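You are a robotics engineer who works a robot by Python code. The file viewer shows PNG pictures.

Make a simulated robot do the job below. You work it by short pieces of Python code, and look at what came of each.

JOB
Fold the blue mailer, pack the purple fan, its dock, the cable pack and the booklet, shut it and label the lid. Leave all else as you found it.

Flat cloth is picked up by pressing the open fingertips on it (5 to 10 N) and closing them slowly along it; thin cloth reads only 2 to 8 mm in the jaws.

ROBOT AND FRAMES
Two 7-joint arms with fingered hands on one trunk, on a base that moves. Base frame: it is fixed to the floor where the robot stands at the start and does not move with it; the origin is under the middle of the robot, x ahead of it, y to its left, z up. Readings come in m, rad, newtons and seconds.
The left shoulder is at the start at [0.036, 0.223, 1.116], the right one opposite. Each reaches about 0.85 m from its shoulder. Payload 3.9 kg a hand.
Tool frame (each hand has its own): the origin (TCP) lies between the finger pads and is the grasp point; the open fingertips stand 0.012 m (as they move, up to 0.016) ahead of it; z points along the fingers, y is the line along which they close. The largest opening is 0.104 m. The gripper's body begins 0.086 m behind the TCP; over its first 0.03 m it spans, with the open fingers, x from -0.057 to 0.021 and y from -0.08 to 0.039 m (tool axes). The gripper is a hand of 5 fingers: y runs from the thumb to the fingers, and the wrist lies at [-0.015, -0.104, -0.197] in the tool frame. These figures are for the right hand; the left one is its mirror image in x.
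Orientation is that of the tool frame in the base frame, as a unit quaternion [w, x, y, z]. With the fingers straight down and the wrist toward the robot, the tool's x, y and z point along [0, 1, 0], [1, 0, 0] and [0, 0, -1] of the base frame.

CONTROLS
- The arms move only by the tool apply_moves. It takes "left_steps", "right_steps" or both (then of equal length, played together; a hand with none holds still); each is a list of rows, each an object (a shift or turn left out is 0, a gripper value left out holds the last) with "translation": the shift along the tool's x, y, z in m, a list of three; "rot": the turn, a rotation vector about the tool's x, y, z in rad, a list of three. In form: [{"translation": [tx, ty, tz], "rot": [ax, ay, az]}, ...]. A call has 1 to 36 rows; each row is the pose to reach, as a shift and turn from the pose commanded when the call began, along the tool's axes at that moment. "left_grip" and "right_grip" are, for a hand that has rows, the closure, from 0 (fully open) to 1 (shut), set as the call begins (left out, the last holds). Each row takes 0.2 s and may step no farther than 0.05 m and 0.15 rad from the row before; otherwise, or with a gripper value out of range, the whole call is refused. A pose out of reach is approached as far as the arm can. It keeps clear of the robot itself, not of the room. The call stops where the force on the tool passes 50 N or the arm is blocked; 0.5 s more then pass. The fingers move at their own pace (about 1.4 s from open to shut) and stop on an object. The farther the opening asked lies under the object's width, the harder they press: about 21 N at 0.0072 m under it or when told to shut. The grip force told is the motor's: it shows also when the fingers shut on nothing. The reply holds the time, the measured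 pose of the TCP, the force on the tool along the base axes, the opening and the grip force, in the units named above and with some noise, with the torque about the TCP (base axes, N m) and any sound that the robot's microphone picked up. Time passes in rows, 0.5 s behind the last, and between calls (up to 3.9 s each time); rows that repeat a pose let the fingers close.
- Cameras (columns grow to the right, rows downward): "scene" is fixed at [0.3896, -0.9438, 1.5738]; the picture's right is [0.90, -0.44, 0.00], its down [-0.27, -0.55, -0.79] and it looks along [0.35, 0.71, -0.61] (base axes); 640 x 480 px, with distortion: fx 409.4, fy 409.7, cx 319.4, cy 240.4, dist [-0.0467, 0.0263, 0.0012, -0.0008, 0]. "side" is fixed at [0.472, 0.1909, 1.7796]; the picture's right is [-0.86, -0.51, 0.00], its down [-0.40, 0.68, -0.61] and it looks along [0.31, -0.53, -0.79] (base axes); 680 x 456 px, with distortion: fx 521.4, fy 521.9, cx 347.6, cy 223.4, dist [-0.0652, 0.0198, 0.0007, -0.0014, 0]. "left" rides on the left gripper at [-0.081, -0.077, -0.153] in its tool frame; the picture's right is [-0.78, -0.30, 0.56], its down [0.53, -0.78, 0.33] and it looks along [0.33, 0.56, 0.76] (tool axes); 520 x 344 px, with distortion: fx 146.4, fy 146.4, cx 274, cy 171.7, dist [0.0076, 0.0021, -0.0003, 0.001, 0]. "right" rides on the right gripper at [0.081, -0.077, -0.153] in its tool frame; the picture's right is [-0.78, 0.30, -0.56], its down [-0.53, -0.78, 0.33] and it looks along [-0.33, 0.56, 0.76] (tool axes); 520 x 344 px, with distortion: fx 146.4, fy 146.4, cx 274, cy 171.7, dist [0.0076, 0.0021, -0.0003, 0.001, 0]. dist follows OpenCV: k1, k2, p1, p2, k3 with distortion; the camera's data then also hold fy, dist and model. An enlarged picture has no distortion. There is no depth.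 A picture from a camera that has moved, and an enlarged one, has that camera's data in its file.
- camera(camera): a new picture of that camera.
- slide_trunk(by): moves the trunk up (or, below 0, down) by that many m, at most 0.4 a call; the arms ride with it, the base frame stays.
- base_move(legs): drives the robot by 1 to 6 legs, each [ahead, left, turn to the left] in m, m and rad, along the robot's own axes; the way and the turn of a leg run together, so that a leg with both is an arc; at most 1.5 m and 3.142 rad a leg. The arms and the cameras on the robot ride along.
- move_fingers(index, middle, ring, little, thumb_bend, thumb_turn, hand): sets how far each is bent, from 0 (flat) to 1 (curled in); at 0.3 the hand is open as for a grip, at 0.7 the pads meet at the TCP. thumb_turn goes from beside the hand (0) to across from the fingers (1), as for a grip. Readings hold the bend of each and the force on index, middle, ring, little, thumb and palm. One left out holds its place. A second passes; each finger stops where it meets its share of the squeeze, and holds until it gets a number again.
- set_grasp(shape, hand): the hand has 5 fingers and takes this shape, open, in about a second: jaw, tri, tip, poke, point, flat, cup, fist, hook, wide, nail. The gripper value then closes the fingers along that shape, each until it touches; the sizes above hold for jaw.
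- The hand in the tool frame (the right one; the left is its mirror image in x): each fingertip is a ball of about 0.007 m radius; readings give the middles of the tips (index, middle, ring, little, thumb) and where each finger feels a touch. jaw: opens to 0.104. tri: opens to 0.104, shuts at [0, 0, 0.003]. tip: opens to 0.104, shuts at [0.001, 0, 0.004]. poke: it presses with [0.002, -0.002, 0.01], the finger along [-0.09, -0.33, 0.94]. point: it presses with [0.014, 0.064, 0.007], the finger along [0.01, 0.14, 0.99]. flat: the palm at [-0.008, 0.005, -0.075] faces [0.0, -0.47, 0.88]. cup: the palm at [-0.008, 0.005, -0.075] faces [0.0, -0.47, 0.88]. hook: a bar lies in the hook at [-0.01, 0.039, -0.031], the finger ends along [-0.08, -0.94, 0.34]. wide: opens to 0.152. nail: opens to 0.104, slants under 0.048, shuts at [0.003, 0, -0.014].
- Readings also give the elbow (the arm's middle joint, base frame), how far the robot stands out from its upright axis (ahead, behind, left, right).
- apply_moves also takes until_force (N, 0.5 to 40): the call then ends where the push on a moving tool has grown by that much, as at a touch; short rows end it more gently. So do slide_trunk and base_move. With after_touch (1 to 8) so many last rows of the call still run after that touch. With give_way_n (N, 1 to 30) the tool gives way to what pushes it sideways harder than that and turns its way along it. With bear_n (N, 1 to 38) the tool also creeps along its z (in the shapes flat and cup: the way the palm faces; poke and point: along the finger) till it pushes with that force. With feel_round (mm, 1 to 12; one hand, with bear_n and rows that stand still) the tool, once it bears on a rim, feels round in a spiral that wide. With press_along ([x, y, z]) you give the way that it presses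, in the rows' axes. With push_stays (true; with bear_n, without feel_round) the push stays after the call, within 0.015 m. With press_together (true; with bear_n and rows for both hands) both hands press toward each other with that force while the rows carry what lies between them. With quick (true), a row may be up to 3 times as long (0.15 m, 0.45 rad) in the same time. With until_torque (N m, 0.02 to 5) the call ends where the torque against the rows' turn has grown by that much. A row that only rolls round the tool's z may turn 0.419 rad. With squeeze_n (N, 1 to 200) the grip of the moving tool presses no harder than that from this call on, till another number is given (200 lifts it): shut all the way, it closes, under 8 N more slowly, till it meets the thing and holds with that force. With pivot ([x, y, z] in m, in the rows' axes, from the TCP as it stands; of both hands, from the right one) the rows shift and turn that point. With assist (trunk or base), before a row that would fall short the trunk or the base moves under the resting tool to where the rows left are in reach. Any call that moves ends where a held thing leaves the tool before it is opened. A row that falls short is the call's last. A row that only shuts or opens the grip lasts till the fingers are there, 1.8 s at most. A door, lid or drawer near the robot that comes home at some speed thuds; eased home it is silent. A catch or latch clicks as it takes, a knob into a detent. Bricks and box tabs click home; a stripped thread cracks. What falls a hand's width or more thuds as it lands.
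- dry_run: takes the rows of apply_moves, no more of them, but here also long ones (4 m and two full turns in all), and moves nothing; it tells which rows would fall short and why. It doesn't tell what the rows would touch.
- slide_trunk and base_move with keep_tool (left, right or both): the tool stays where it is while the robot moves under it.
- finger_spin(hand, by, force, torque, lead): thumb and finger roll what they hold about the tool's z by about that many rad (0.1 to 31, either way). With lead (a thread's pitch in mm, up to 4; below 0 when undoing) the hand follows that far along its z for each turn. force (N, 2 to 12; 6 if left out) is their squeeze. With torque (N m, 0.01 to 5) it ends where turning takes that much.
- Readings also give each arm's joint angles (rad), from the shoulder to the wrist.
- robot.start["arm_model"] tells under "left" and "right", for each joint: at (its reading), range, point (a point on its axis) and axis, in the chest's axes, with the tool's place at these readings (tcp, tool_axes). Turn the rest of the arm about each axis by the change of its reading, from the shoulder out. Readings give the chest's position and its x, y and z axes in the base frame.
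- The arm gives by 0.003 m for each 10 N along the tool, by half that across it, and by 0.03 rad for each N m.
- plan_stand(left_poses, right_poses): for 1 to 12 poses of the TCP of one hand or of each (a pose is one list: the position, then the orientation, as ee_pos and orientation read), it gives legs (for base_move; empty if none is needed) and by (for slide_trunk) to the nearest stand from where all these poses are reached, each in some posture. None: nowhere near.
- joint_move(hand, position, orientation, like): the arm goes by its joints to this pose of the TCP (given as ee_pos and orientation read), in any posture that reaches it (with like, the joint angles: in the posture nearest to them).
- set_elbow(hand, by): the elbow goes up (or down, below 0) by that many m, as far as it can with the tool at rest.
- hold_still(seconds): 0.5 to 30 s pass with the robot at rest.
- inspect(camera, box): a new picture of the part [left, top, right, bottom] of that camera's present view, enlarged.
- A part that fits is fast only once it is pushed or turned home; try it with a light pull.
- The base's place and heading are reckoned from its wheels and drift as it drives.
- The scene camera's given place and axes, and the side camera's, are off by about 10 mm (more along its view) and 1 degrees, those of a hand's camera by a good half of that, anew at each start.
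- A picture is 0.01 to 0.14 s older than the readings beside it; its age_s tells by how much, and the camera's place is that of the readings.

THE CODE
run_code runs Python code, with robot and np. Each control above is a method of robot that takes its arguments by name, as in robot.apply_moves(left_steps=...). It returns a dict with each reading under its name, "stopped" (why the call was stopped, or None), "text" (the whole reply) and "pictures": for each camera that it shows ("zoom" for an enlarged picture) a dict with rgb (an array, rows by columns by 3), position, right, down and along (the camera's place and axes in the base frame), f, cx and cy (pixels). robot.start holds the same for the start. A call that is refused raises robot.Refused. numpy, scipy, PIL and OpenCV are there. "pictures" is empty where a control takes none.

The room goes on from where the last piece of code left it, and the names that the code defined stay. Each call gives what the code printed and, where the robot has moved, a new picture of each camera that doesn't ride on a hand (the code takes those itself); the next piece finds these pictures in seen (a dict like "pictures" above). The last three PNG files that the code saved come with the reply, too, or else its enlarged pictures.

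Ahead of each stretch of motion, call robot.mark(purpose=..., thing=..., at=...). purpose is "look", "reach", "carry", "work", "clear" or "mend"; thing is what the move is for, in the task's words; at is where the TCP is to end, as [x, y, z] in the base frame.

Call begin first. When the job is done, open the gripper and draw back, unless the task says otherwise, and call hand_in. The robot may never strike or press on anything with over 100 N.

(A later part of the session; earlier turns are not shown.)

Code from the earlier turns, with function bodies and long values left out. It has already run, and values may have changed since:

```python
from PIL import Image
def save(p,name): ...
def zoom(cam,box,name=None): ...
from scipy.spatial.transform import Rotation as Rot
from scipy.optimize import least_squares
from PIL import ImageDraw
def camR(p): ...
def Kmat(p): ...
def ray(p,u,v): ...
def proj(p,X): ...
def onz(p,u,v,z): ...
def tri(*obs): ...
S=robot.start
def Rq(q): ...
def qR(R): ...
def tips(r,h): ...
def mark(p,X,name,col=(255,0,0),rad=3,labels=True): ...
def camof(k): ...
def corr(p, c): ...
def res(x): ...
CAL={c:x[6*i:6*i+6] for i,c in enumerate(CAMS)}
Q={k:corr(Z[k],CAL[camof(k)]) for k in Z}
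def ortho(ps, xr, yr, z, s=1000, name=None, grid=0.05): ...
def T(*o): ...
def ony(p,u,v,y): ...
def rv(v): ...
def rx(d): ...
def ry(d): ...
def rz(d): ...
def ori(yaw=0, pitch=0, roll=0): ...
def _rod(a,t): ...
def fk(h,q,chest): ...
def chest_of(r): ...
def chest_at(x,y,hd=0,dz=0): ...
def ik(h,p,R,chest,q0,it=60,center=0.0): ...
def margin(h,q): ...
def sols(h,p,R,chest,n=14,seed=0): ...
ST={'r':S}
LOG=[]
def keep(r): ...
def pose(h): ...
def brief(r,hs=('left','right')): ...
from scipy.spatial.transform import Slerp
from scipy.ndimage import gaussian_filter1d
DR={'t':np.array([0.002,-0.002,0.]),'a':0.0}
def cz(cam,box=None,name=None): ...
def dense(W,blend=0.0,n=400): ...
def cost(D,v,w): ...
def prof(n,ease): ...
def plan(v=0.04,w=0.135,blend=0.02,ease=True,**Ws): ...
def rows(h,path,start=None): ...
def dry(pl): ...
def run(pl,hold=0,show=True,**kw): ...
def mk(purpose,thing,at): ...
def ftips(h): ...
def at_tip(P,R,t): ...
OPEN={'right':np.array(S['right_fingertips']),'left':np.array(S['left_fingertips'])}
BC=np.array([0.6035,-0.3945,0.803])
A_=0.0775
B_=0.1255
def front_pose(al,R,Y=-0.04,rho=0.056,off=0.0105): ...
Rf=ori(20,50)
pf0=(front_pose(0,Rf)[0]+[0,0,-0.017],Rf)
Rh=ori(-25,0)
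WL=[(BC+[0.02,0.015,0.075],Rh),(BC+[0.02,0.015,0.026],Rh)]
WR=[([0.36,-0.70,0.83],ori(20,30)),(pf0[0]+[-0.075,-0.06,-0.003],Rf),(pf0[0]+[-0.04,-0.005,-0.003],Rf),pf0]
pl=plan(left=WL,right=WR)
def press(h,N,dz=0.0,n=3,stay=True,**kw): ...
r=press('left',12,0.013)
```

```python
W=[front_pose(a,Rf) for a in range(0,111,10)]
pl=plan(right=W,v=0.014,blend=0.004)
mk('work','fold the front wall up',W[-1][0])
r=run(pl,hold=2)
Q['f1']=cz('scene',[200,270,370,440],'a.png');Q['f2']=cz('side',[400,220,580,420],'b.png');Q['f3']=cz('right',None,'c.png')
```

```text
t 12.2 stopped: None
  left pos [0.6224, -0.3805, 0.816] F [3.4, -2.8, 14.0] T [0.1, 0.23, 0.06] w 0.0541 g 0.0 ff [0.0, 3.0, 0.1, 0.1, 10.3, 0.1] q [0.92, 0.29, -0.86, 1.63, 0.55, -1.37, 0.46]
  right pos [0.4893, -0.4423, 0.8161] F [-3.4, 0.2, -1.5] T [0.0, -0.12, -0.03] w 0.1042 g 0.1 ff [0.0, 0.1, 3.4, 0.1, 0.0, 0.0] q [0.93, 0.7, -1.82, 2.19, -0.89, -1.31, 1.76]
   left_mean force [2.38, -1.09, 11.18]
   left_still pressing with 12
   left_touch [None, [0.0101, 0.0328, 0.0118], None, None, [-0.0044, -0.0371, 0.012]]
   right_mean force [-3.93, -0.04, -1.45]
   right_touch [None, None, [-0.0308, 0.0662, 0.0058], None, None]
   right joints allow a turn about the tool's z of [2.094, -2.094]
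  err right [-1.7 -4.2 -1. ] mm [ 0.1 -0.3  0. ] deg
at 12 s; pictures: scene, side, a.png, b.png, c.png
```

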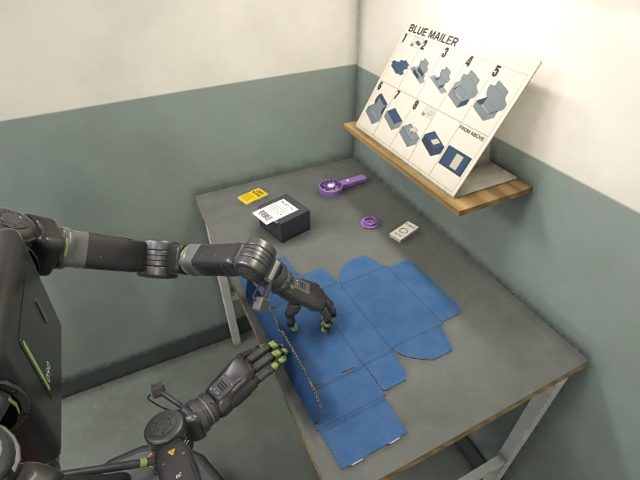

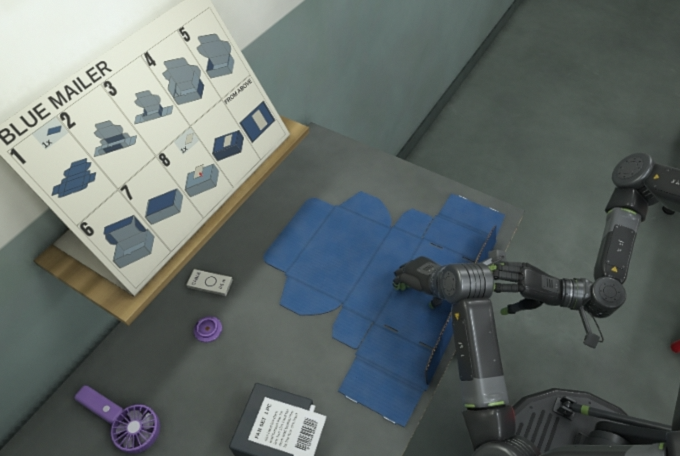

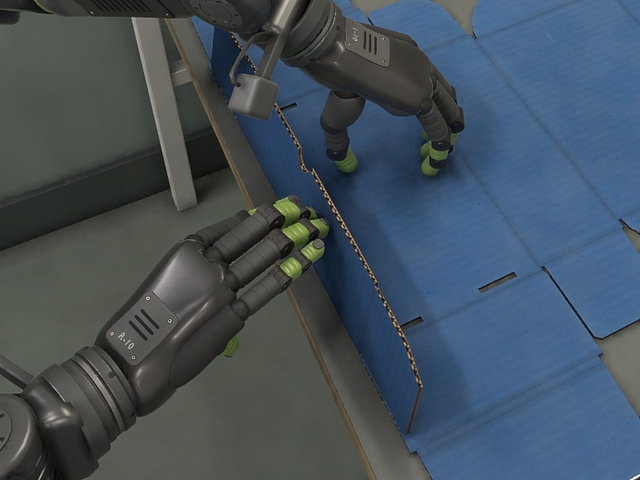

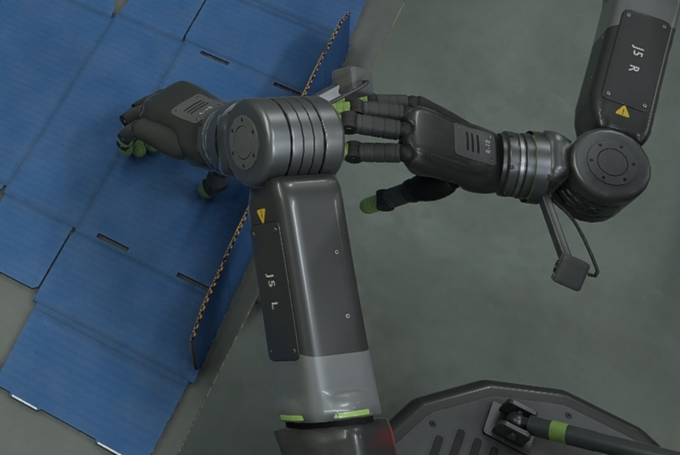

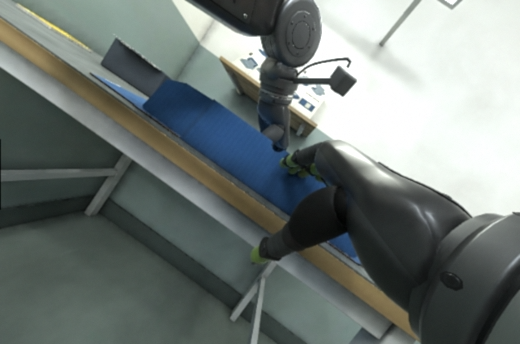

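```python
TH=0.003
def H(R=np.eye(3),t=(0,0,0)):
    M=np.eye(4);M[:3,:3]=R;M[:3,3]=t;return M
def hinge(o,yaw,ang): return H(rz(yaw),(o[0],o[1],0))@H(ry(-ang))   # child: x away from the crease, z its inner face
def ear(s): return [(0,0.002*s),(0.068,0.002*s),(0.072,0.006*s),(0.072,0.058*s),(0.047,0.072*s),(0,0.075*s)]
def wing(s): return [(u,v*s) for u,v in [(0,0.003),(0.012,0.005),(0.035,0.021),(0.055,0.045),(0.069,0.066),(0.069,0.119),(0,0.143)]]
def rect(l,w,w2=None): w2=w2 or w; return [(0,w),(l,w2),(l,-w2),(0,-w)]
PAN={'base':(None,None,None,[(-A_,B_),(A_,B_),(A_,-B_),(-A_,-B_)]),
'front':('base',(-A_,0),180,rect(0.077,0.123)),'back':('base',(A_,0),0,rect(0.078,0.123)),
'eFR':('front',(0,0.123),90,ear(-1)),'eFL':('front',(0,-0.123),-90,ear(1)),
'eBL':('back',(0,0.123),90,ear(-1)),'eBR':('back',(0,-0.123),-90,ear(1)),
'lid':('back',(0.078,0),0,rect(0.150,0.1155)),'wL':('lid',(0,0.1155),90,wing(-1)),'wR':('lid',(0,-0.1155),-90,wing(1)),
'tuck':('lid',(0.150,0),0,[(0,0.1105),(0.052,0.1105),(0.066,0.105),(0.072,0.09),(0.072,-0.09),(0.066,-0.105),(0.052,-0.1105),(0,-0.1105)]),
'oL':('base',(0,B_),90,rect(0.079,0.078)),'sL':('oL',(0.079,0),0,rect(0.006,0.075)),'iL':('sL',(0.006,0),0,rect(0.077,0.075,0.071)),
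'oR':('base',(0,-B_),-90,rect(0.079,0.078)),'sR':('oR',(0.079,0),0,rect(0.006,0.075)),'iR':('sR',(0.006,0),0,rect(0.077,0.075,0.071))}
BX={k:0.0 for k in PAN if k!='base'};BX.update(x=0.6035,y=-0.3945,z=0.8013,yaw=-0.3,tx=0.0,ty=0.0)
def frames(b):
    F={'base':H(rz(b['yaw'])@ry(b['ty'])@rx(b['tx']),(b['x'],b['y'],b['z']))}
    for k,(par,o,yaw,poly) in PAN.items():
        if par: F[k]=F[par]@hinge(o,yaw,b[k])
    return F
def pt(b,k,u,v,w=0.0,F=None): return ((F or frames(b))[k]@np.array([u,v,w,1.]))[:3]
def vert(b,k,i,w=0.0,F=None): return pt(b,k,*PAN[k][3][i],w,F)
def overlay(p,b,name,extra=None,only=None,w=0.0):
    im=Image.fromarray(p['rgb'].astype(np.uint8));d=ImageDraw.Draw(im);F=frames(b)
    for k in only or PAN:
        V=np.array([vert(b,k,i,w,F) for i in range(len(PAN[k][3]))]);V=np.r_[V,V[:1]]
        for a_,b_ in zip(V[:-1],V[1:]):
            L=np.linspace(a_,b_,max(2,int(np.linalg.norm(a_-b_)/0.005)));L=L[(L-p['position'])@p['along']>0.02]
            if len(L):
                for u,v in proj(p,L): d.ellipse([u-.6,v-.6,u+.6,v+.6],fill=(255,60,60))
    if extra is not None:
        for u,v in proj(p,extra): d.ellipse([u-3,v-3,u+3,v+3],outline=(255,255,0))
    im.save(name)
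def fit(obs,free,b=None):
    b=dict(b or BX)
    def f(x):
        bb=dict(b);bb.update({k:v*(1 if k not in'xyz' or k in('tx','ty') else 1e-3) for k,v in zip(free,x)});F=frames(bb);out=[]
        for p,k,i,u,v in obs:
            p=Q[p] if isinstance(p,str) else p
            X=vert(bb,k,i,0,F) if isinstance(i,int) else pt(bb,k,*i,F=F)
            out+=list((proj(p,X)[0]-[u,v])*np.linalg.norm(X-p['position'])/p['f']*1000)
        return np.array(out)
    s=least_squares(f,[b[k]*(1000 if k in('x','y','z') else 1) for k in free])
    b.update({k:float(v*(1e-3 if k in('x','y','z') else 1)) for k,v in zip(free,s.x)})
    print({k:round(b[k],4 if k in('x','y','z') else 1) for k in free},'res mm',s.fun.round(1));return b
Q['f4']=cz('scene',[200,240,480,480]);Q['f5']=cz('side',[250,175,560,435])
b=dict(BX);b.update(front=103,x=0.612,y=-0.398,yaw=0.7)
overlay(Q['f4'],b,'a.png');overlay(Q['f5'],b,'b.png');overlay(Q['f1'],b,'c.png')
```

```text
at 12 s; pictures: a.png, b.png, c.png
```

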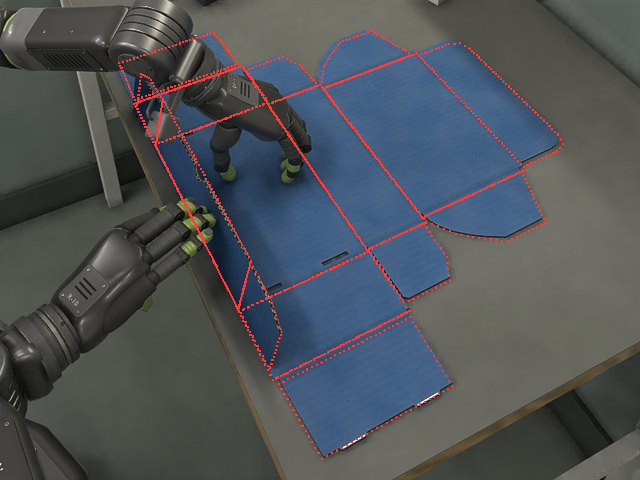

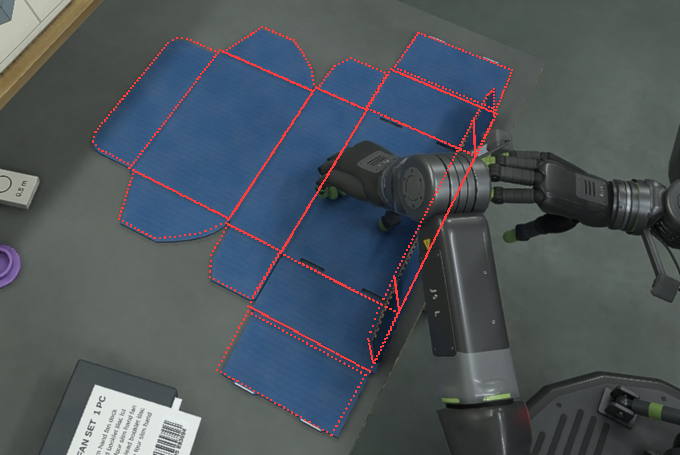

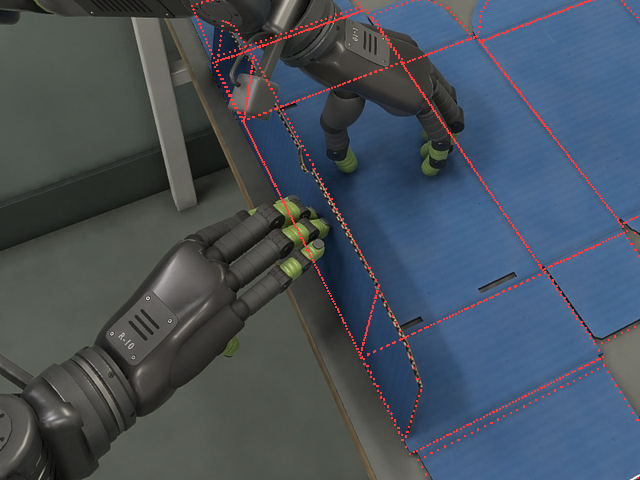

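```python
BX.update(b);BC=np.array([0.611,-0.397,0.803])
W=[front_pose(a,Rf) for a in (95,85,75,68)]
mk('work','ease off the front wall',W[-1][0])
r=run(plan(right=W,v=0.014,blend=0.004))
Q['f1']=cz('scene',[200,270,370,440]);Q['f2']=cz('side',[400,220,580,420])
b=dict(BX);b['front']=85
overlay(Q['f1'],b,'a.png');overlay(Q['f2'],b,'b.png')
```

```text
t 13.3 stopped: None
  left pos [0.6237, -0.3808, 0.8136] F [1.7, -1.6, 10.0] T [-0.06, -0.01, -0.01] w 0.0578 g 4.9 ff [4.4, 1.0, 0.0, 0.0, 4.5, 0.0] q [0.92, 0.29, -0.87, 1.63, 0.54, -1.36, 0.46]
  right pos [0.4562, -0.4386, 0.8087] F [-0.8, -0.8, -0.3] T [0.03, -0.08, -0.05] w 0.1042 g 0.0 ff [0.1, 0.0, 1.4, 0.1, 0.0, 0.0] q [0.87, 0.69, -1.86, 2.22, -0.97, -1.38, 1.74]
   left_still pressing with 12
   left_touch [[-0.0095, 0.0366, 0.012], [0.0098, 0.0341, 0.0121], None, None, [-0.002, -0.0444, 0.0104]]
   right_touch [None, None, [-0.0318, 0.0649, 0.0072], None, None]
   right joints allow a turn about the tool's z of [2.094, -3.491]
  err right [-0.7  2.   1.6] mm [ 0.1 -0.2 -0.2] deg
at 13 s; pictures: scene, side, a.png, b.png
```

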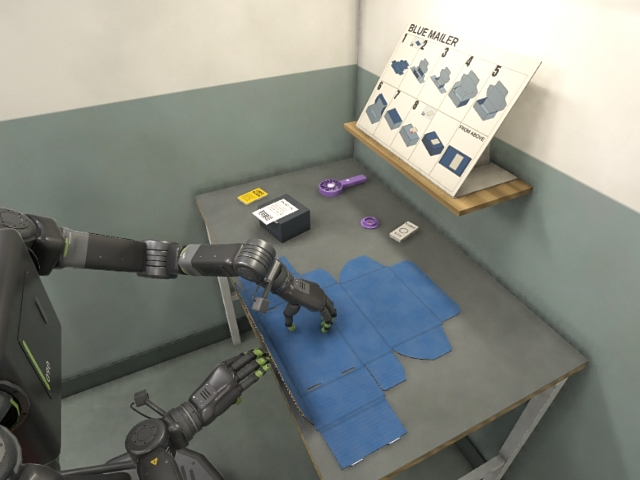

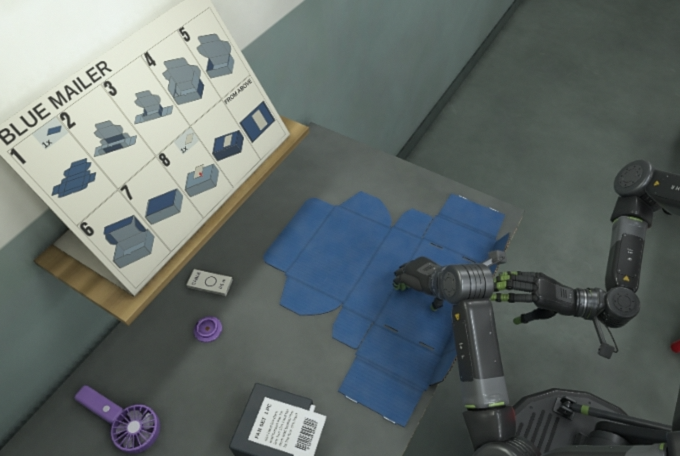

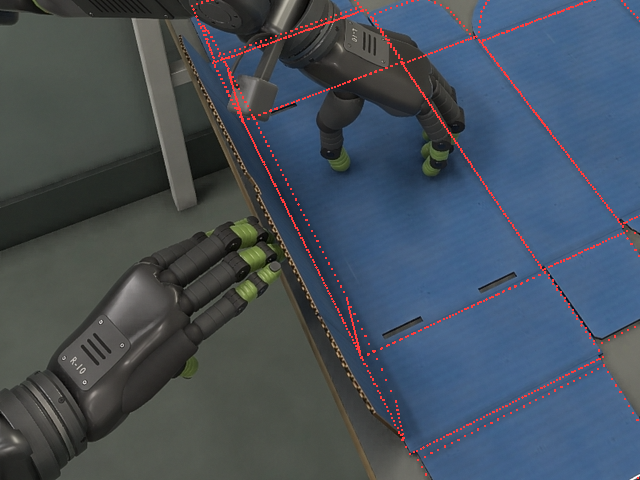

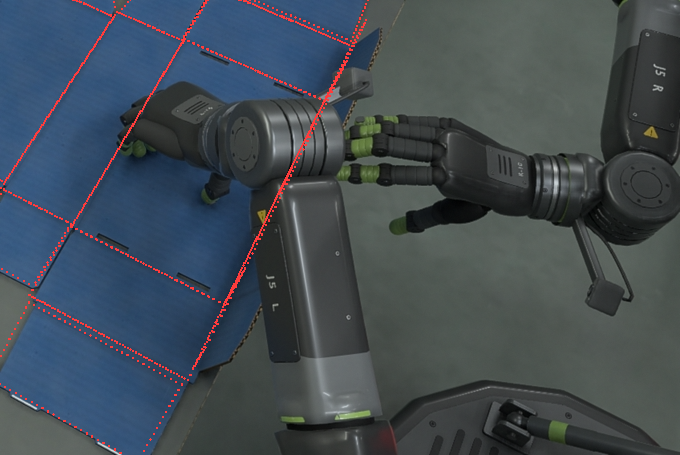

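```python
W=[front_pose(a,Rf) for a in (58,48,38,32)]
mk('work','ease off the front wall',W[-1][0])
r=run(plan(right=W,v=0.014,blend=0.004),hold=2)
Q['f1']=cz('scene',[200,270,370,440],'c.png');Q['f2']=cz('side',[400,220,580,420])
b=dict(BX);b['front']=45
overlay(Q['f1'],b,'a.png');overlay(Q['f2'],b,'b.png')
```

```text
t 15.4 stopped: None
  left pos [0.6216, -0.3802, 0.8139] F [-1.3, -0.1, 11.4] T [-0.03, 0.12, -0.03] w 0.0535 g 0.9 ff [4.1, 0.4, 0.0, 0.0, 6.5, 0.0] q [0.92, 0.29, -0.86, 1.63, 0.55, -1.37, 0.46]
  right pos [0.4365, -0.4426, 0.7711] F [0.5, 0.8, -0.6] T [-0.01, -0.01, 0.0] w 0.1042 g 0.0 ff [0.0, 0.1, 0.1, 0.0, 0.0, 0.1] q [0.78, 0.68, -1.9, 2.15, -1.07, -1.37, 1.8]
   left_mean force [-1.33, 0.71, 11.4]
   left_still pressing with 12
   left_touch [[-0.0101, 0.0334, 0.0116], [0.0076, 0.0328, 0.0114], None, None, [-0.003, -0.0391, 0.0112]]
   right_mean force [-0.36, 0.19, -0.17]
   right joints allow a turn about the tool's z of [2.618, -3.491]
  err right [ 2.5 -2.  -4. ] mm [-0.2  0.5  0.3] deg
at 15 s; pictures: scene, side, c.png, a.png, b.png
```

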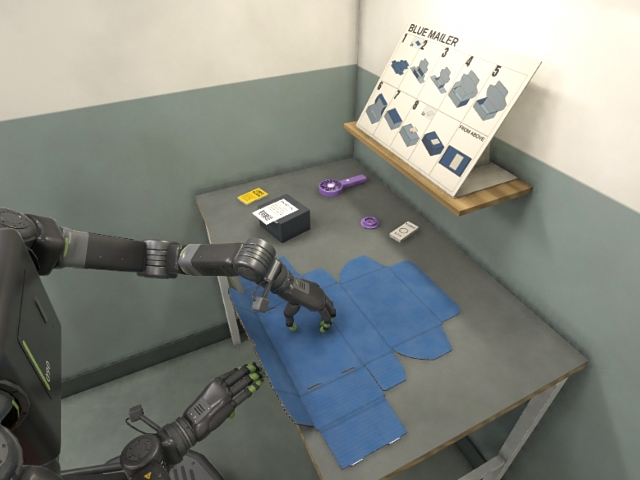

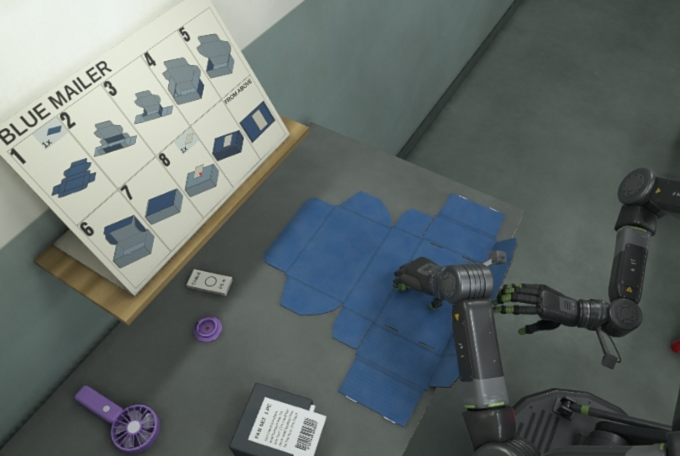

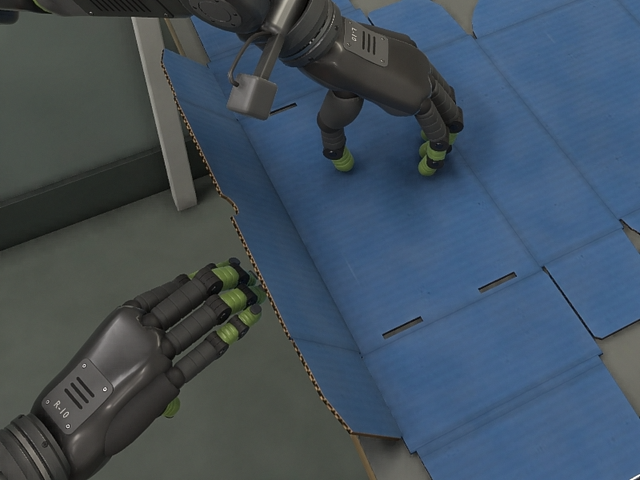

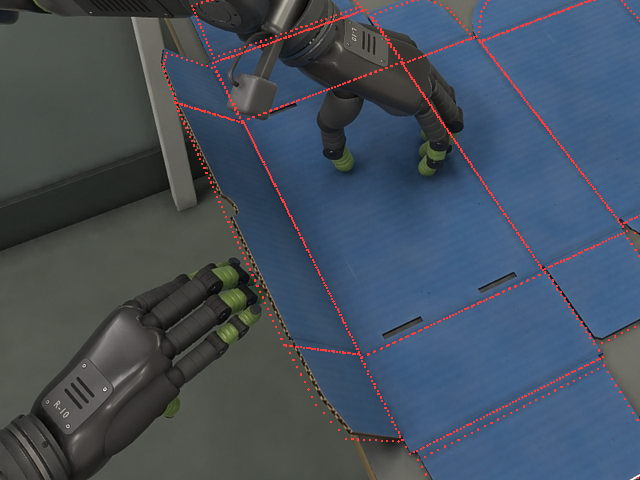

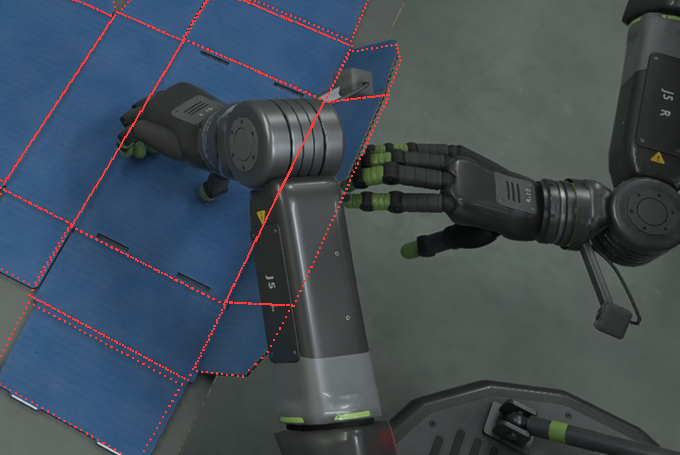

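```python
BX.update(x=0.611,y=-0.3965,yaw=0.8,front=48);BC=np.array([0.611,-0.3965,0.8025])
p,R=pose('left');tg=np.array([BC[0]+0.055,BC[1]+0.0,0.8165])
mk('reach','floor panel of the mailer',tg)
r=run(plan(left=[(p+[0,0,0.012],Rh),(tg+[0,0,0.01],Rh),(tg,Rh)],v=0.025,blend=0.004),show=False)
mk('work','hold the mailer down',tg)
r=press('left',16,0.004)
def Rfa(a): return ori(15,np.interp(a,[40,90,145],[50,45,22]))
W=[front_pose(a,Rfa(a),Y=-0.035) for a in list(range(45,150,10))+[151]]
pl=plan(right=W,v=0.016,blend=0.004);dry(pl)
print([ (p+R@OPEN['right'][4]).round(3) for p,R in pl['right']])
```

```text
t 17.2 stopped: None
  left pos [0.6362, -0.3837, 0.8147] F [-0.1, 1.5, 19.5] T [-0.02, 0.12, 0.0] w 0.0544 g 0.1 ff [6.6, 2.3, 0.0, 0.0, 9.9, 0.1] q [0.94, 0.26, -0.86, 1.56, 0.55, -1.35, 0.43]
   left_mean force [0.15, 0.87, 15.41]
   left_still pressing with 16
   left_touch [[-0.0101, 0.0366, 0.0126], [0.0097, 0.0325, 0.0122], None, None, [-0.0027, -0.0398, 0.0122]]
   right_mean force [0.17, -0.18, -0.19]
   left joints allow a turn about the tool's z of [1.745, -1.571]
9 rows: every row is in reach
right fingertips at the last pose, as now bent (base frame): [[0.572, -0.415, 0.84], [0.577, -0.431, 0.84], [0.58, -0.448, 0.843], [0.576, -0.464, 0.86], [0.468, -0.449, 0.797]]
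[array([ 0.403, -0.451,  0.731]), array([ 0.406, -0.444,  0.743]), array([ 0.413, -0.442,  0.757]), array([ 0.424, -0.443,  0.769]), array([ 0.436, -0.444,  0.778]), array([ 0.446, -0.446,  0.789]), array([ 0.456, -0.448,  0.797]), array([ 0.463, -0.45 ,  0.801]), array([ 0.468, -0.45 ,  0.797])]
at 17 s; pictures: scene, side
```

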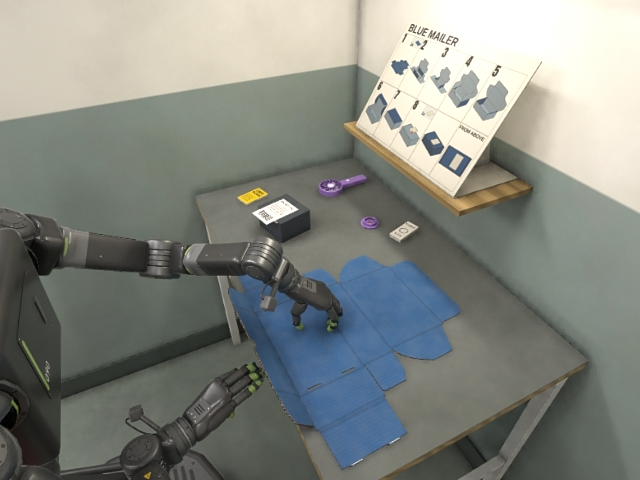

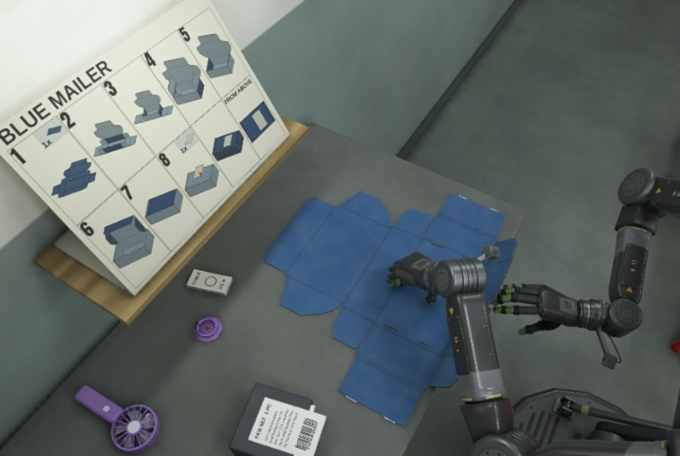

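```python
l=LOG[-2];print({k:v for k,v in l.items() if k.startswith('left') or k in('stopped','t')})
print(tips(ST['r'],'left'))
Q['f1']=cz('scene',[200,270,370,440]);overlay(Q['f1'],BX,'a.png')
```

```text
{'stopped': 'stopped in row 3 (left hand): the held thing left the tool; the commanded pose is now the measured one', 't': 16.3, 'left_ee_pos': [0.6362, -0.3822, 0.8181], 'left_orientation': [-0.001, 0.843, 0.537, -0.002], 'left_force': [-0.1, 0.9, 0.3], 'left_ft_torque': [0.0, -0.01, 0.01], 'left_gripper_width': 0.0544, 'left_grasp_force': 0.2, 'left_shape': 'jaw', 'left_bend': [0.49, 0.5, 0.49, 0.48, 0.5, 1.0], 'left_finger forces': [0.0, 0.1, 0.0, 0.0, 0.0, 0.0], 'left_fingertips': [[-0.0059, 0.0343, 0.004], [0.0112, 0.0339, 0.0029], [0.027, 0.0353, 0.0002], [0.0427, 0.0383, -0.0128], [0.0006, -0.0342, 0.0034]], 'left_joint angles': [0.953, 0.262, -0.859, 1.571, 0.557, -1.365, 0.435], 'left_elbow': [0.3582, -0.1113, 0.918], "left joints allow a turn about the tool's z of": [1.745, -1.396]}
[[ 0.6648 -0.4036  0.8109]
 [ 0.6714 -0.3875  0.8112]
 [ 0.6796 -0.3742  0.8146]
 [ 0.6889 -0.3612  0.8276]
 [ 0.6044 -0.3684  0.8112]]
at 17 s; pictures: a.png
```

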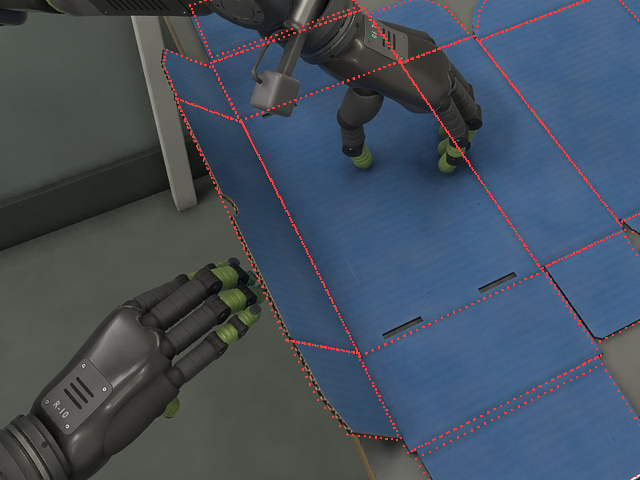

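```python
def run(pl,hold=0,show=True,resume=False,**kw):
    n=len(next(iter(pl.values())));pl={h:pl[h]+[pl[h][-1]]*hold for h in pl};n+=hold;i=0
    while i<n:
        k=int(np.ceil((n-i)/36));m=int(np.ceil((n-i)/k))
        r=keep(robot.apply_moves(**{h+'_steps':rows(h,pl[h][i:i+m]) for h in pl},**kw))
        if r['stopped']:
            print('STOP',r['stopped'])
            if resume and 'left the tool' in r['stopped']:
                i+=max(1,int(r['stopped'].split('row ')[1].split()[0].strip(':,'))-1)
                h0=next(iter(pl))
                while i>0 and any(np.linalg.norm(pl[h][i][0]-pose(h)[0])>0.049 or Rot.from_matrix(pose(h)[1].T@pl[h][i][1]).magnitude()>0.149 for h in pl): i-=1
                resume=False;continue
            break
        i+=m
    if show:
        brief(r)
        for h in pl:
            p,R=pose(h);print('  err',h,((p-pl[h][-1][0])*1000).round(1),'mm',np.degrees(Rot.from_matrix(R@pl[h][-1][1].T).as_rotvec()).round(1),'deg')
    return r
p,R=pose('left');tg=np.array([BC[0]+0.056,BC[1]+0.0,0.8175])
mk('mend','floor panel of the mailer',tg)
r=run(plan(left=[(p+[0,0,0.012],Rh),(tg+[0,0,0.008],Rh),(tg,Rh)],v=0.025,blend=0.004),show=False,resume=True,left_grip=0.42)
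assert np.linalg.norm(pose('left')[0]-tg)<0.006
mk('work','hold the mailer down',tg)
r=press('left',16,0.004);print(tips(r,'left'))
pl=plan(right=W,v=0.016,blend=0.004)
mk('work','over-fold the front wall',W[-1][0])
r=run(pl,hold=3)
Q['f1']=cz('scene',[200,270,370,440]);Q['f2']=cz('side',[400,220,580,420])
b=dict(BX);b['front']=148
overlay(Q['f1'],b,'a.png');overlay(Q['f2'],b,'b.png')
```

```text
t 19.3 stopped: None
  left pos [0.67, -0.3973, 0.815] F [1.1, -1.3, 16.3] T [0.02, 0.12, 0.03] w 0.0512 g 2.8 ff [2.7, 2.6, 0.0, 0.1, 11.1, 0.0] q [1.0, 0.18, -0.86, 1.38, 0.56, -1.28, 0.38]
   left_mean force [-0.62, 0.61, 17.25]
   left_still pressing with 16
   left_touch [[-0.0087, 0.0383, 0.0117], [0.0089, 0.0334, 0.0125], None, None, [-0.004, -0.0314, 0.0118]]
   right_mean force [-0.1, 0.02, -0.04]
   left joints allow a turn about the tool's z of [1.396, -1.745]
[[ 0.6992 -0.4171  0.8108]
 [ 0.7047 -0.4019  0.811 ]
 [ 0.7162 -0.3878  0.8148]
 [ 0.7247 -0.3752  0.8277]
 [ 0.6452 -0.3854  0.8129]]
t 22.2 stopped: None
  left pos [0.6697, -0.3973, 0.8149] F [3.8, -0.3, 16.4] T [0.05, 0.21, 0.04] w 0.0538 g 0.2 ff [2.4, 1.1, 0.1, 0.1, 12.4, 0.0] q [1.01, 0.18, -0.86, 1.38, 0.56, -1.28, 0.38]
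  right pos [0.5151, -0.4337, 0.8289] F [-12.3, -0.6, 8.8] T [0.0, -0.58, -0.08] w 0.1025 g 0.0 ff [0.1, 13.9, 0.0, 0.0, 0.1, 0.0] q [1.08, 0.61, -1.53, 2.23, -0.02, -1.39, 1.41]
   left_mean force [4.16, -0.95, 15.15]
   left_still pressing with 16
   left_touch [[-0.0087, 0.0385, 0.0123], [0.0087, 0.0364, 0.0124], None, None, [-0.0038, -0.0309, 0.0107]]
   right_mean force [-10.69, -1.01, 8.07]
   right_touch [None, [-0.0153, 0.0564, 0.0123], None, None, None]
   right joints allow a turn about the tool's z of [1.222, -1.396]
  err right [-4.7  1.6  8.3] mm [ 0.4 -1.5  0.3] deg
at 22 s; pictures: scene, side, a.png, b.png
```

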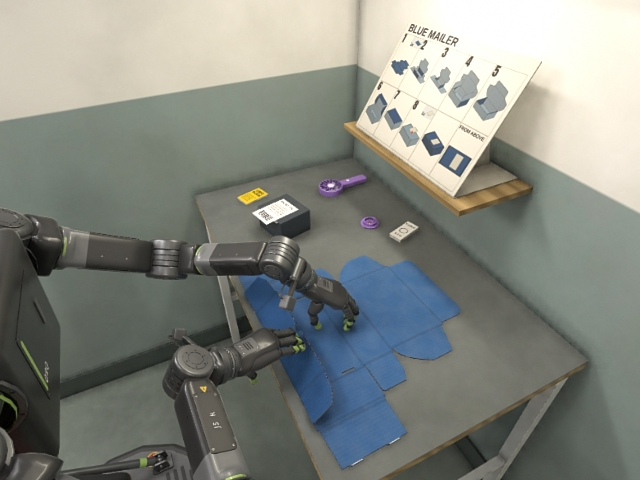

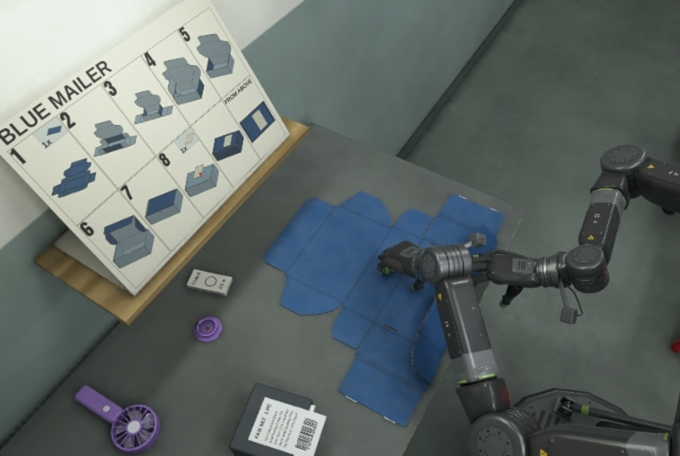

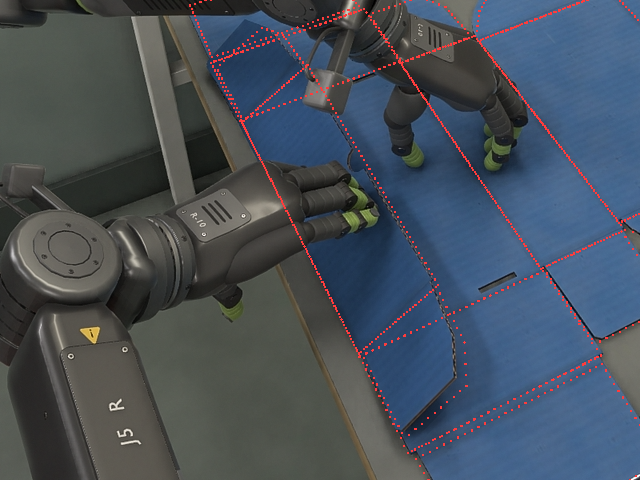

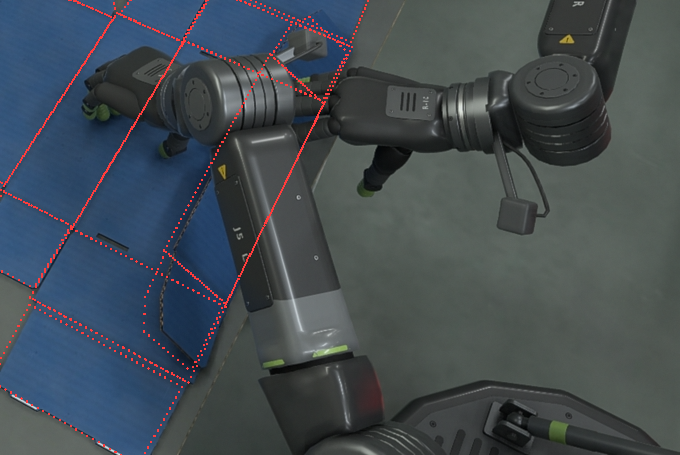

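```python
Q['f3']=cz('scene',[285,365,365,435],'a.png');Q['f4']=cz('side',[395,315,485,395],'b.png')
b=fit([('f1','eFR',3,456,377),('f2','eFL',3,164,330),('f2','eFL',4,160,300),('f2','front',2,174,256),('f1','eFL',3,247,19)],['front','eFR','eFL'],dict(BX,front=140))
overlay(Q['f1'],b,'c.png')
```

```text
{'front': 138.5, 'eFR': -4.4, 'eFL': -10.6} res mm [-1.1  3.9 -1.8  0.1  0.6 -3.8 -0.7 -6.2 -1.4  0.8]
at 22 s; pictures: a.png, b.png, c.png
```

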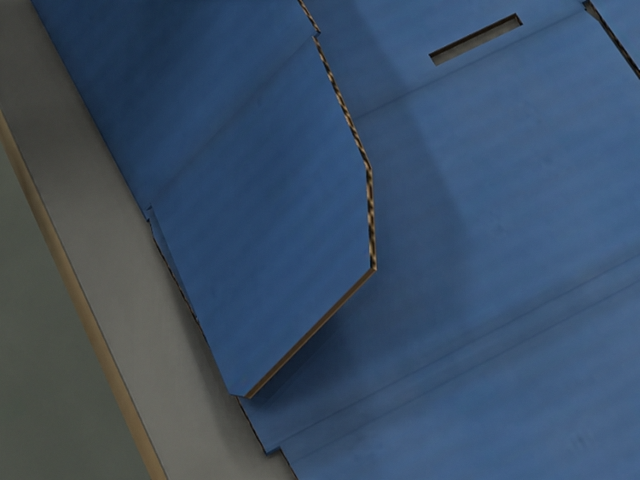

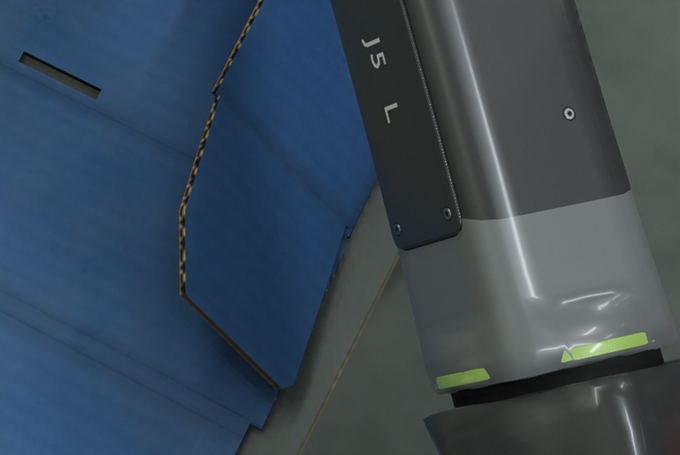

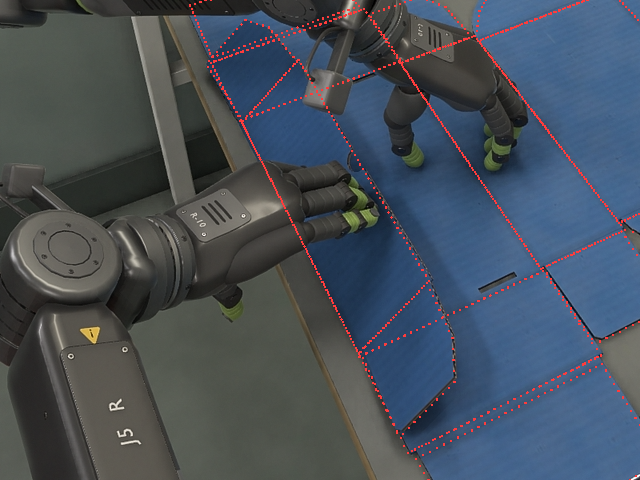

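```python
W=[front_pose(a,Rfa(a),Y=-0.035) for a in list(range(130,49,-10))]
mk('clear','front wall',W[-1][0])
r=run(plan(right=W,v=0.022,blend=0.004))
Q['f1']=cz('scene',[200,270,370,440],'c.png');Q['f2']=cz('side',[400,220,580,420])
b=dict(BX);b['front']=78
overlay(Q['f1'],b,'a.png');overlay(Q['f2'],b,'b.png')
```

```text
t 24.0 stopped: None
  left pos [0.6703, -0.3973, 0.8146] F [2.1, -2.7, 16.1] T [0.02, 0.2, -0.02] w 0.0532 g 0.9 ff [2.8, 0.9, 0.0, 0.0, 11.9, 0.0] q [1.01, 0.18, -0.86, 1.38, 0.56, -1.28, 0.38]
  right pos [0.4499, -0.433, 0.7909] F [-0.3, -0.1, 0.3] T [0.03, 0.02, 0.01] w 0.0995 g 0.0 ff [0.1, 0.0, 0.1, 0.0, 0.0, 0.0] q [0.77, 0.61, -1.8, 2.18, -0.95, -1.47, 1.66]
   left_still pressing with 16
   left_touch [[-0.0087, 0.0379, 0.0123], [0.0098, 0.036, 0.0126], None, None, [-0.0037, -0.0322, 0.0108]]
   right joints allow a turn about the tool's z of [2.094, -3.316]
  err right [ 6.  -1.4 -4.2] mm [-0.3  1.3 -0.3] deg
at 24 s; pictures: scene, side, c.png, a.png, b.png
```

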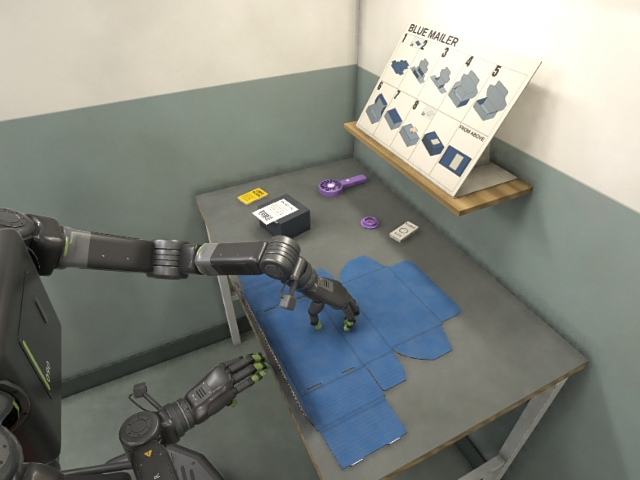

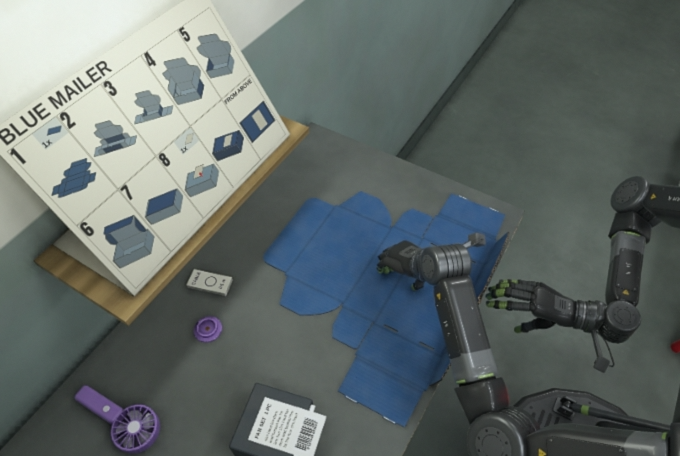

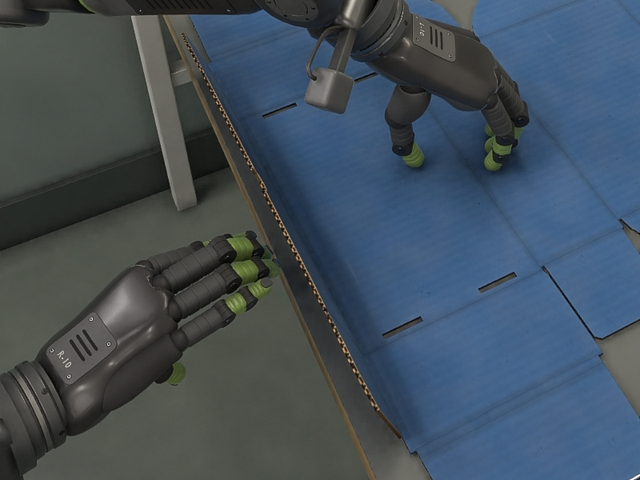

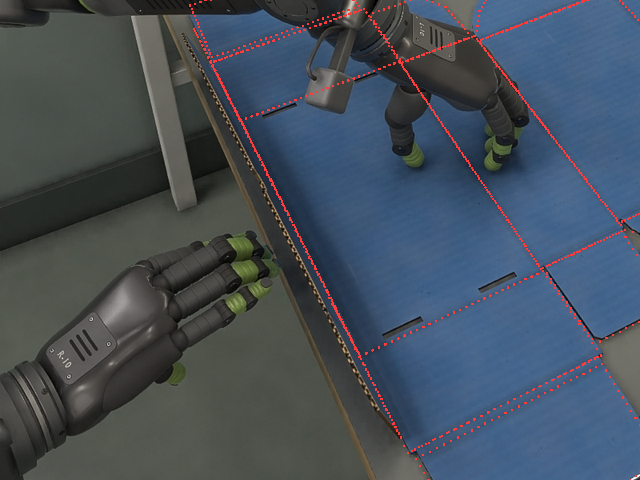

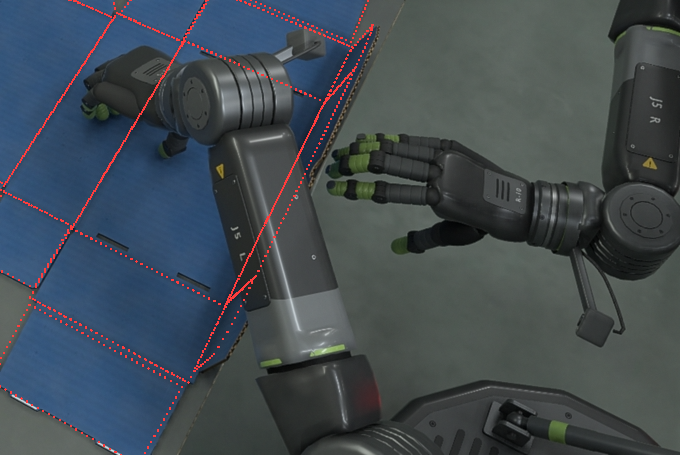

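```python
b=fit([('f1','eFL',3,183,34),('f2','eFR',3,379,25),('f1','eFR',3,378,412),('f2','eFL',4,229,357)],['front'],dict(BX,front=72))
overlay(Q['f1'],b,'a.png');overlay(Q['f2'],b,'b.png')
print(ftips('right'),ST['r']['right_bend'],ftips('left'),ST['r']['left_bend'])
```

```text
{'front': 69.9} res mm [  2.6  -0.1   0.7   4.6  -3.3   0.6  11.6 -22.5]
[[ 0.0058  0.058   0.0026]
 [-0.0107  0.0598  0.0038]
 [-0.0265  0.0599  0.0003]
 [-0.0425  0.0568 -0.019 ]
 [-0.0007 -0.0589  0.0019]] [0.3, 0.3, 0.3, 0.3, 0.29, 0.97] [[-0.0062  0.0349  0.0031]
 [ 0.0111  0.0366  0.0034]
 [ 0.0284  0.0377  0.0002]
 [ 0.0433  0.0401 -0.0127]
 [ 0.     -0.0295  0.0018]] [0.48, 0.47, 0.47, 0.47, 0.53, 1.0]
at 24 s; pictures: a.png, b.png
```

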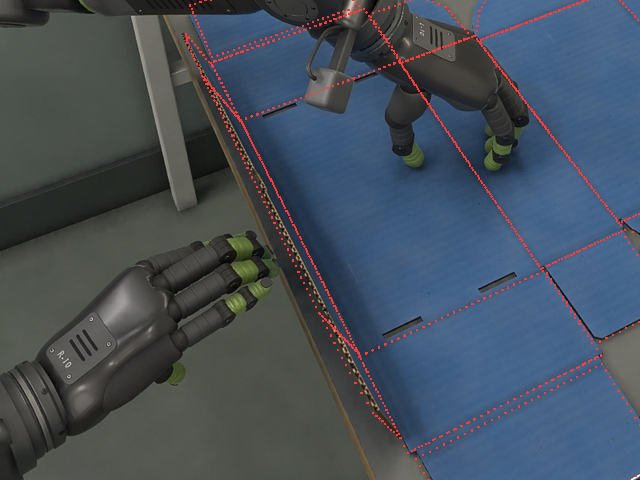

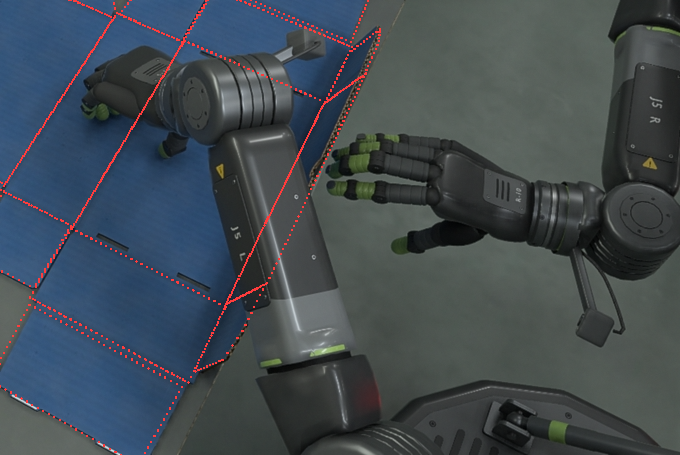

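```python
BX['front']=73
FLAT=np.array([0.012,0.106,-0.019])
ch=chest_of(ST['r'])
for name,P,R in [('ins',[0.70,-0.49,0.812],ori(78,15)),('ins',[0.70,-0.49,0.812],ori(85,15)),('45',[0.675,-0.49,0.85],ori(85,8)),('90',[0.632,-0.49,0.875],ori(92,3)),('135',[0.58,-0.49,0.862],ori(92,3)@rz(0))]:
    p,R=at_tip(P,R,FLAT)
    for q in sols('right',p,R,ch)[:3]: print(name,q.round(2),round(margin('right',q),2),fk('right',q,ch)[2][[3,5]].round(2).tolist())
for name,p,R in [('hold',[0.561,-0.372,0.814],ori(-8,-2)),('tilt',[0.489,-0.372,0.808],ori(-8,20))]:
    q,e=ik('left',np.array(p),R,ch,ST['r']['left_joint angles'],center=0.3);print(name,q.round(2),round(e,4),fk('left',q,ch)[2][[3,5]].round(2).tolist())
Rh=ori(-8,-2)
hov=at_tip([0.70,-0.635,0.865],ori(80,13),FLAT)
p,R=pose('left')
WL=[(p+[-0.005,0,0.02],R),(np.array([0.60,-0.372,0.838]),Rh)]
WR=[([0.415,-0.50,0.84],ori(25,40)),([0.47,-0.68,0.91],ori(55,22)),([0.60,-0.75,0.88],ori(75,14)),hov]
pl=plan(left=WL,right=WR);dry(pl)
```

```text
ins [ 1.27  0.52 -1.36  0.7  -0.84  1.12  1.6 ] 0.66 [[0.38, -0.77, 1.01], [0.67, -0.74, 0.93]]
ins [ 1.06  0.4  -0.59  0.7   1.6  -1.35 -1.44] 0.66 [[0.37, -0.74, 0.96], [0.67, -0.74, 0.93]]
ins [ 1.12 -0.06  0.86  0.69  0.16 -1.73 -1.76] 0.28 [[0.4, -0.62, 0.96], [0.67, -0.74, 0.93]]
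45 [ 1.4   0.57 -1.42  0.83 -0.95  1.22  1.72] 0.79 [[0.39, -0.78, 1.04], [0.68, -0.72, 1.0]]
45 [ 1.19  0.48 -0.84  0.83  1.7  -1.42 -1.34] 0.59 [[0.38, -0.76, 0.99], [0.68, -0.72, 1.0]]
45 [ 1.38 -0.22  1.38  0.83 -0.58 -1.85 -2.  ] 0.16 [[0.42, -0.57, 1.03], [0.68, -0.72, 1.0]]
90 [ 1.48  0.64 -1.48  1.03 -1.    1.28  1.79] 0.73 [[0.38, -0.8, 1.07], [0.67, -0.71, 1.04]]
90 [ 1.27  0.59 -1.02  1.03  1.8  -1.46 -1.27] 0.55 [[0.38, -0.79, 1.02], [0.67, -0.71, 1.04]]
90 [ 1.74 -0.29  2.03  1.03 -1.35 -1.72 -2.32] 0.11 [[0.43, -0.55, 1.13], [0.67, -0.71, 1.04]]
135 [ 1.43  0.8  -1.48  1.34 -1.05  1.17  1.9 ] 0.84 [[0.35, -0.85, 1.06], [0.61, -0.71, 1.03]]
135 [ 1.16  0.74 -1.    1.34  1.8  -1.38 -1.15] 0.63 [[0.34, -0.83, 1.0], [0.61, -0.71, 1.03]]
135 [ 1.86 -0.36  2.22  1.34 -1.49 -1.63 -2.52] 0.05 [[0.42, -0.52, 1.17], [0.61, -0.71, 1.03]]
hold [ 1.2   0.44 -1.35  1.86  0.61 -1.47  1.19] 0.0 [[0.38, -0.05, 0.98], [0.47, -0.34, 1.01]]
tilt [ 0.33  0.28 -0.87  2.24 -0.32 -1.45  0.75] 0.0 [[0.2, -0.11, 0.81], [0.33, -0.33, 0.96]]
15 rows: right hand would fall short: row 3, 4, 5, 6, 13, 14, 15 (row 3: joint 4 at its end (1 is at the shoulder); short by 0.005 m and 0.017 rad; the last pose is in reach with the trunk moved by -0.15 m; with assist the robot looks for a place from which the rows are in reach)
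left fingertips at the last pose, as now bent (base frame): [[0.632, -0.382, 0.822], [0.636, -0.365, 0.823], [0.64, -0.349, 0.826], [0.644, -0.334, 0.838], [0.57, -0.367, 0.827]]
right fingertips at the last pose, as now bent (base frame): [[0.697, -0.678, 0.832], [0.714, -0.678, 0.831], [0.73, -0.682, 0.835], [0.744, -0.692, 0.853], [0.683, -0.791, 0.807]]
at 24 s; pictures: scene, side
```

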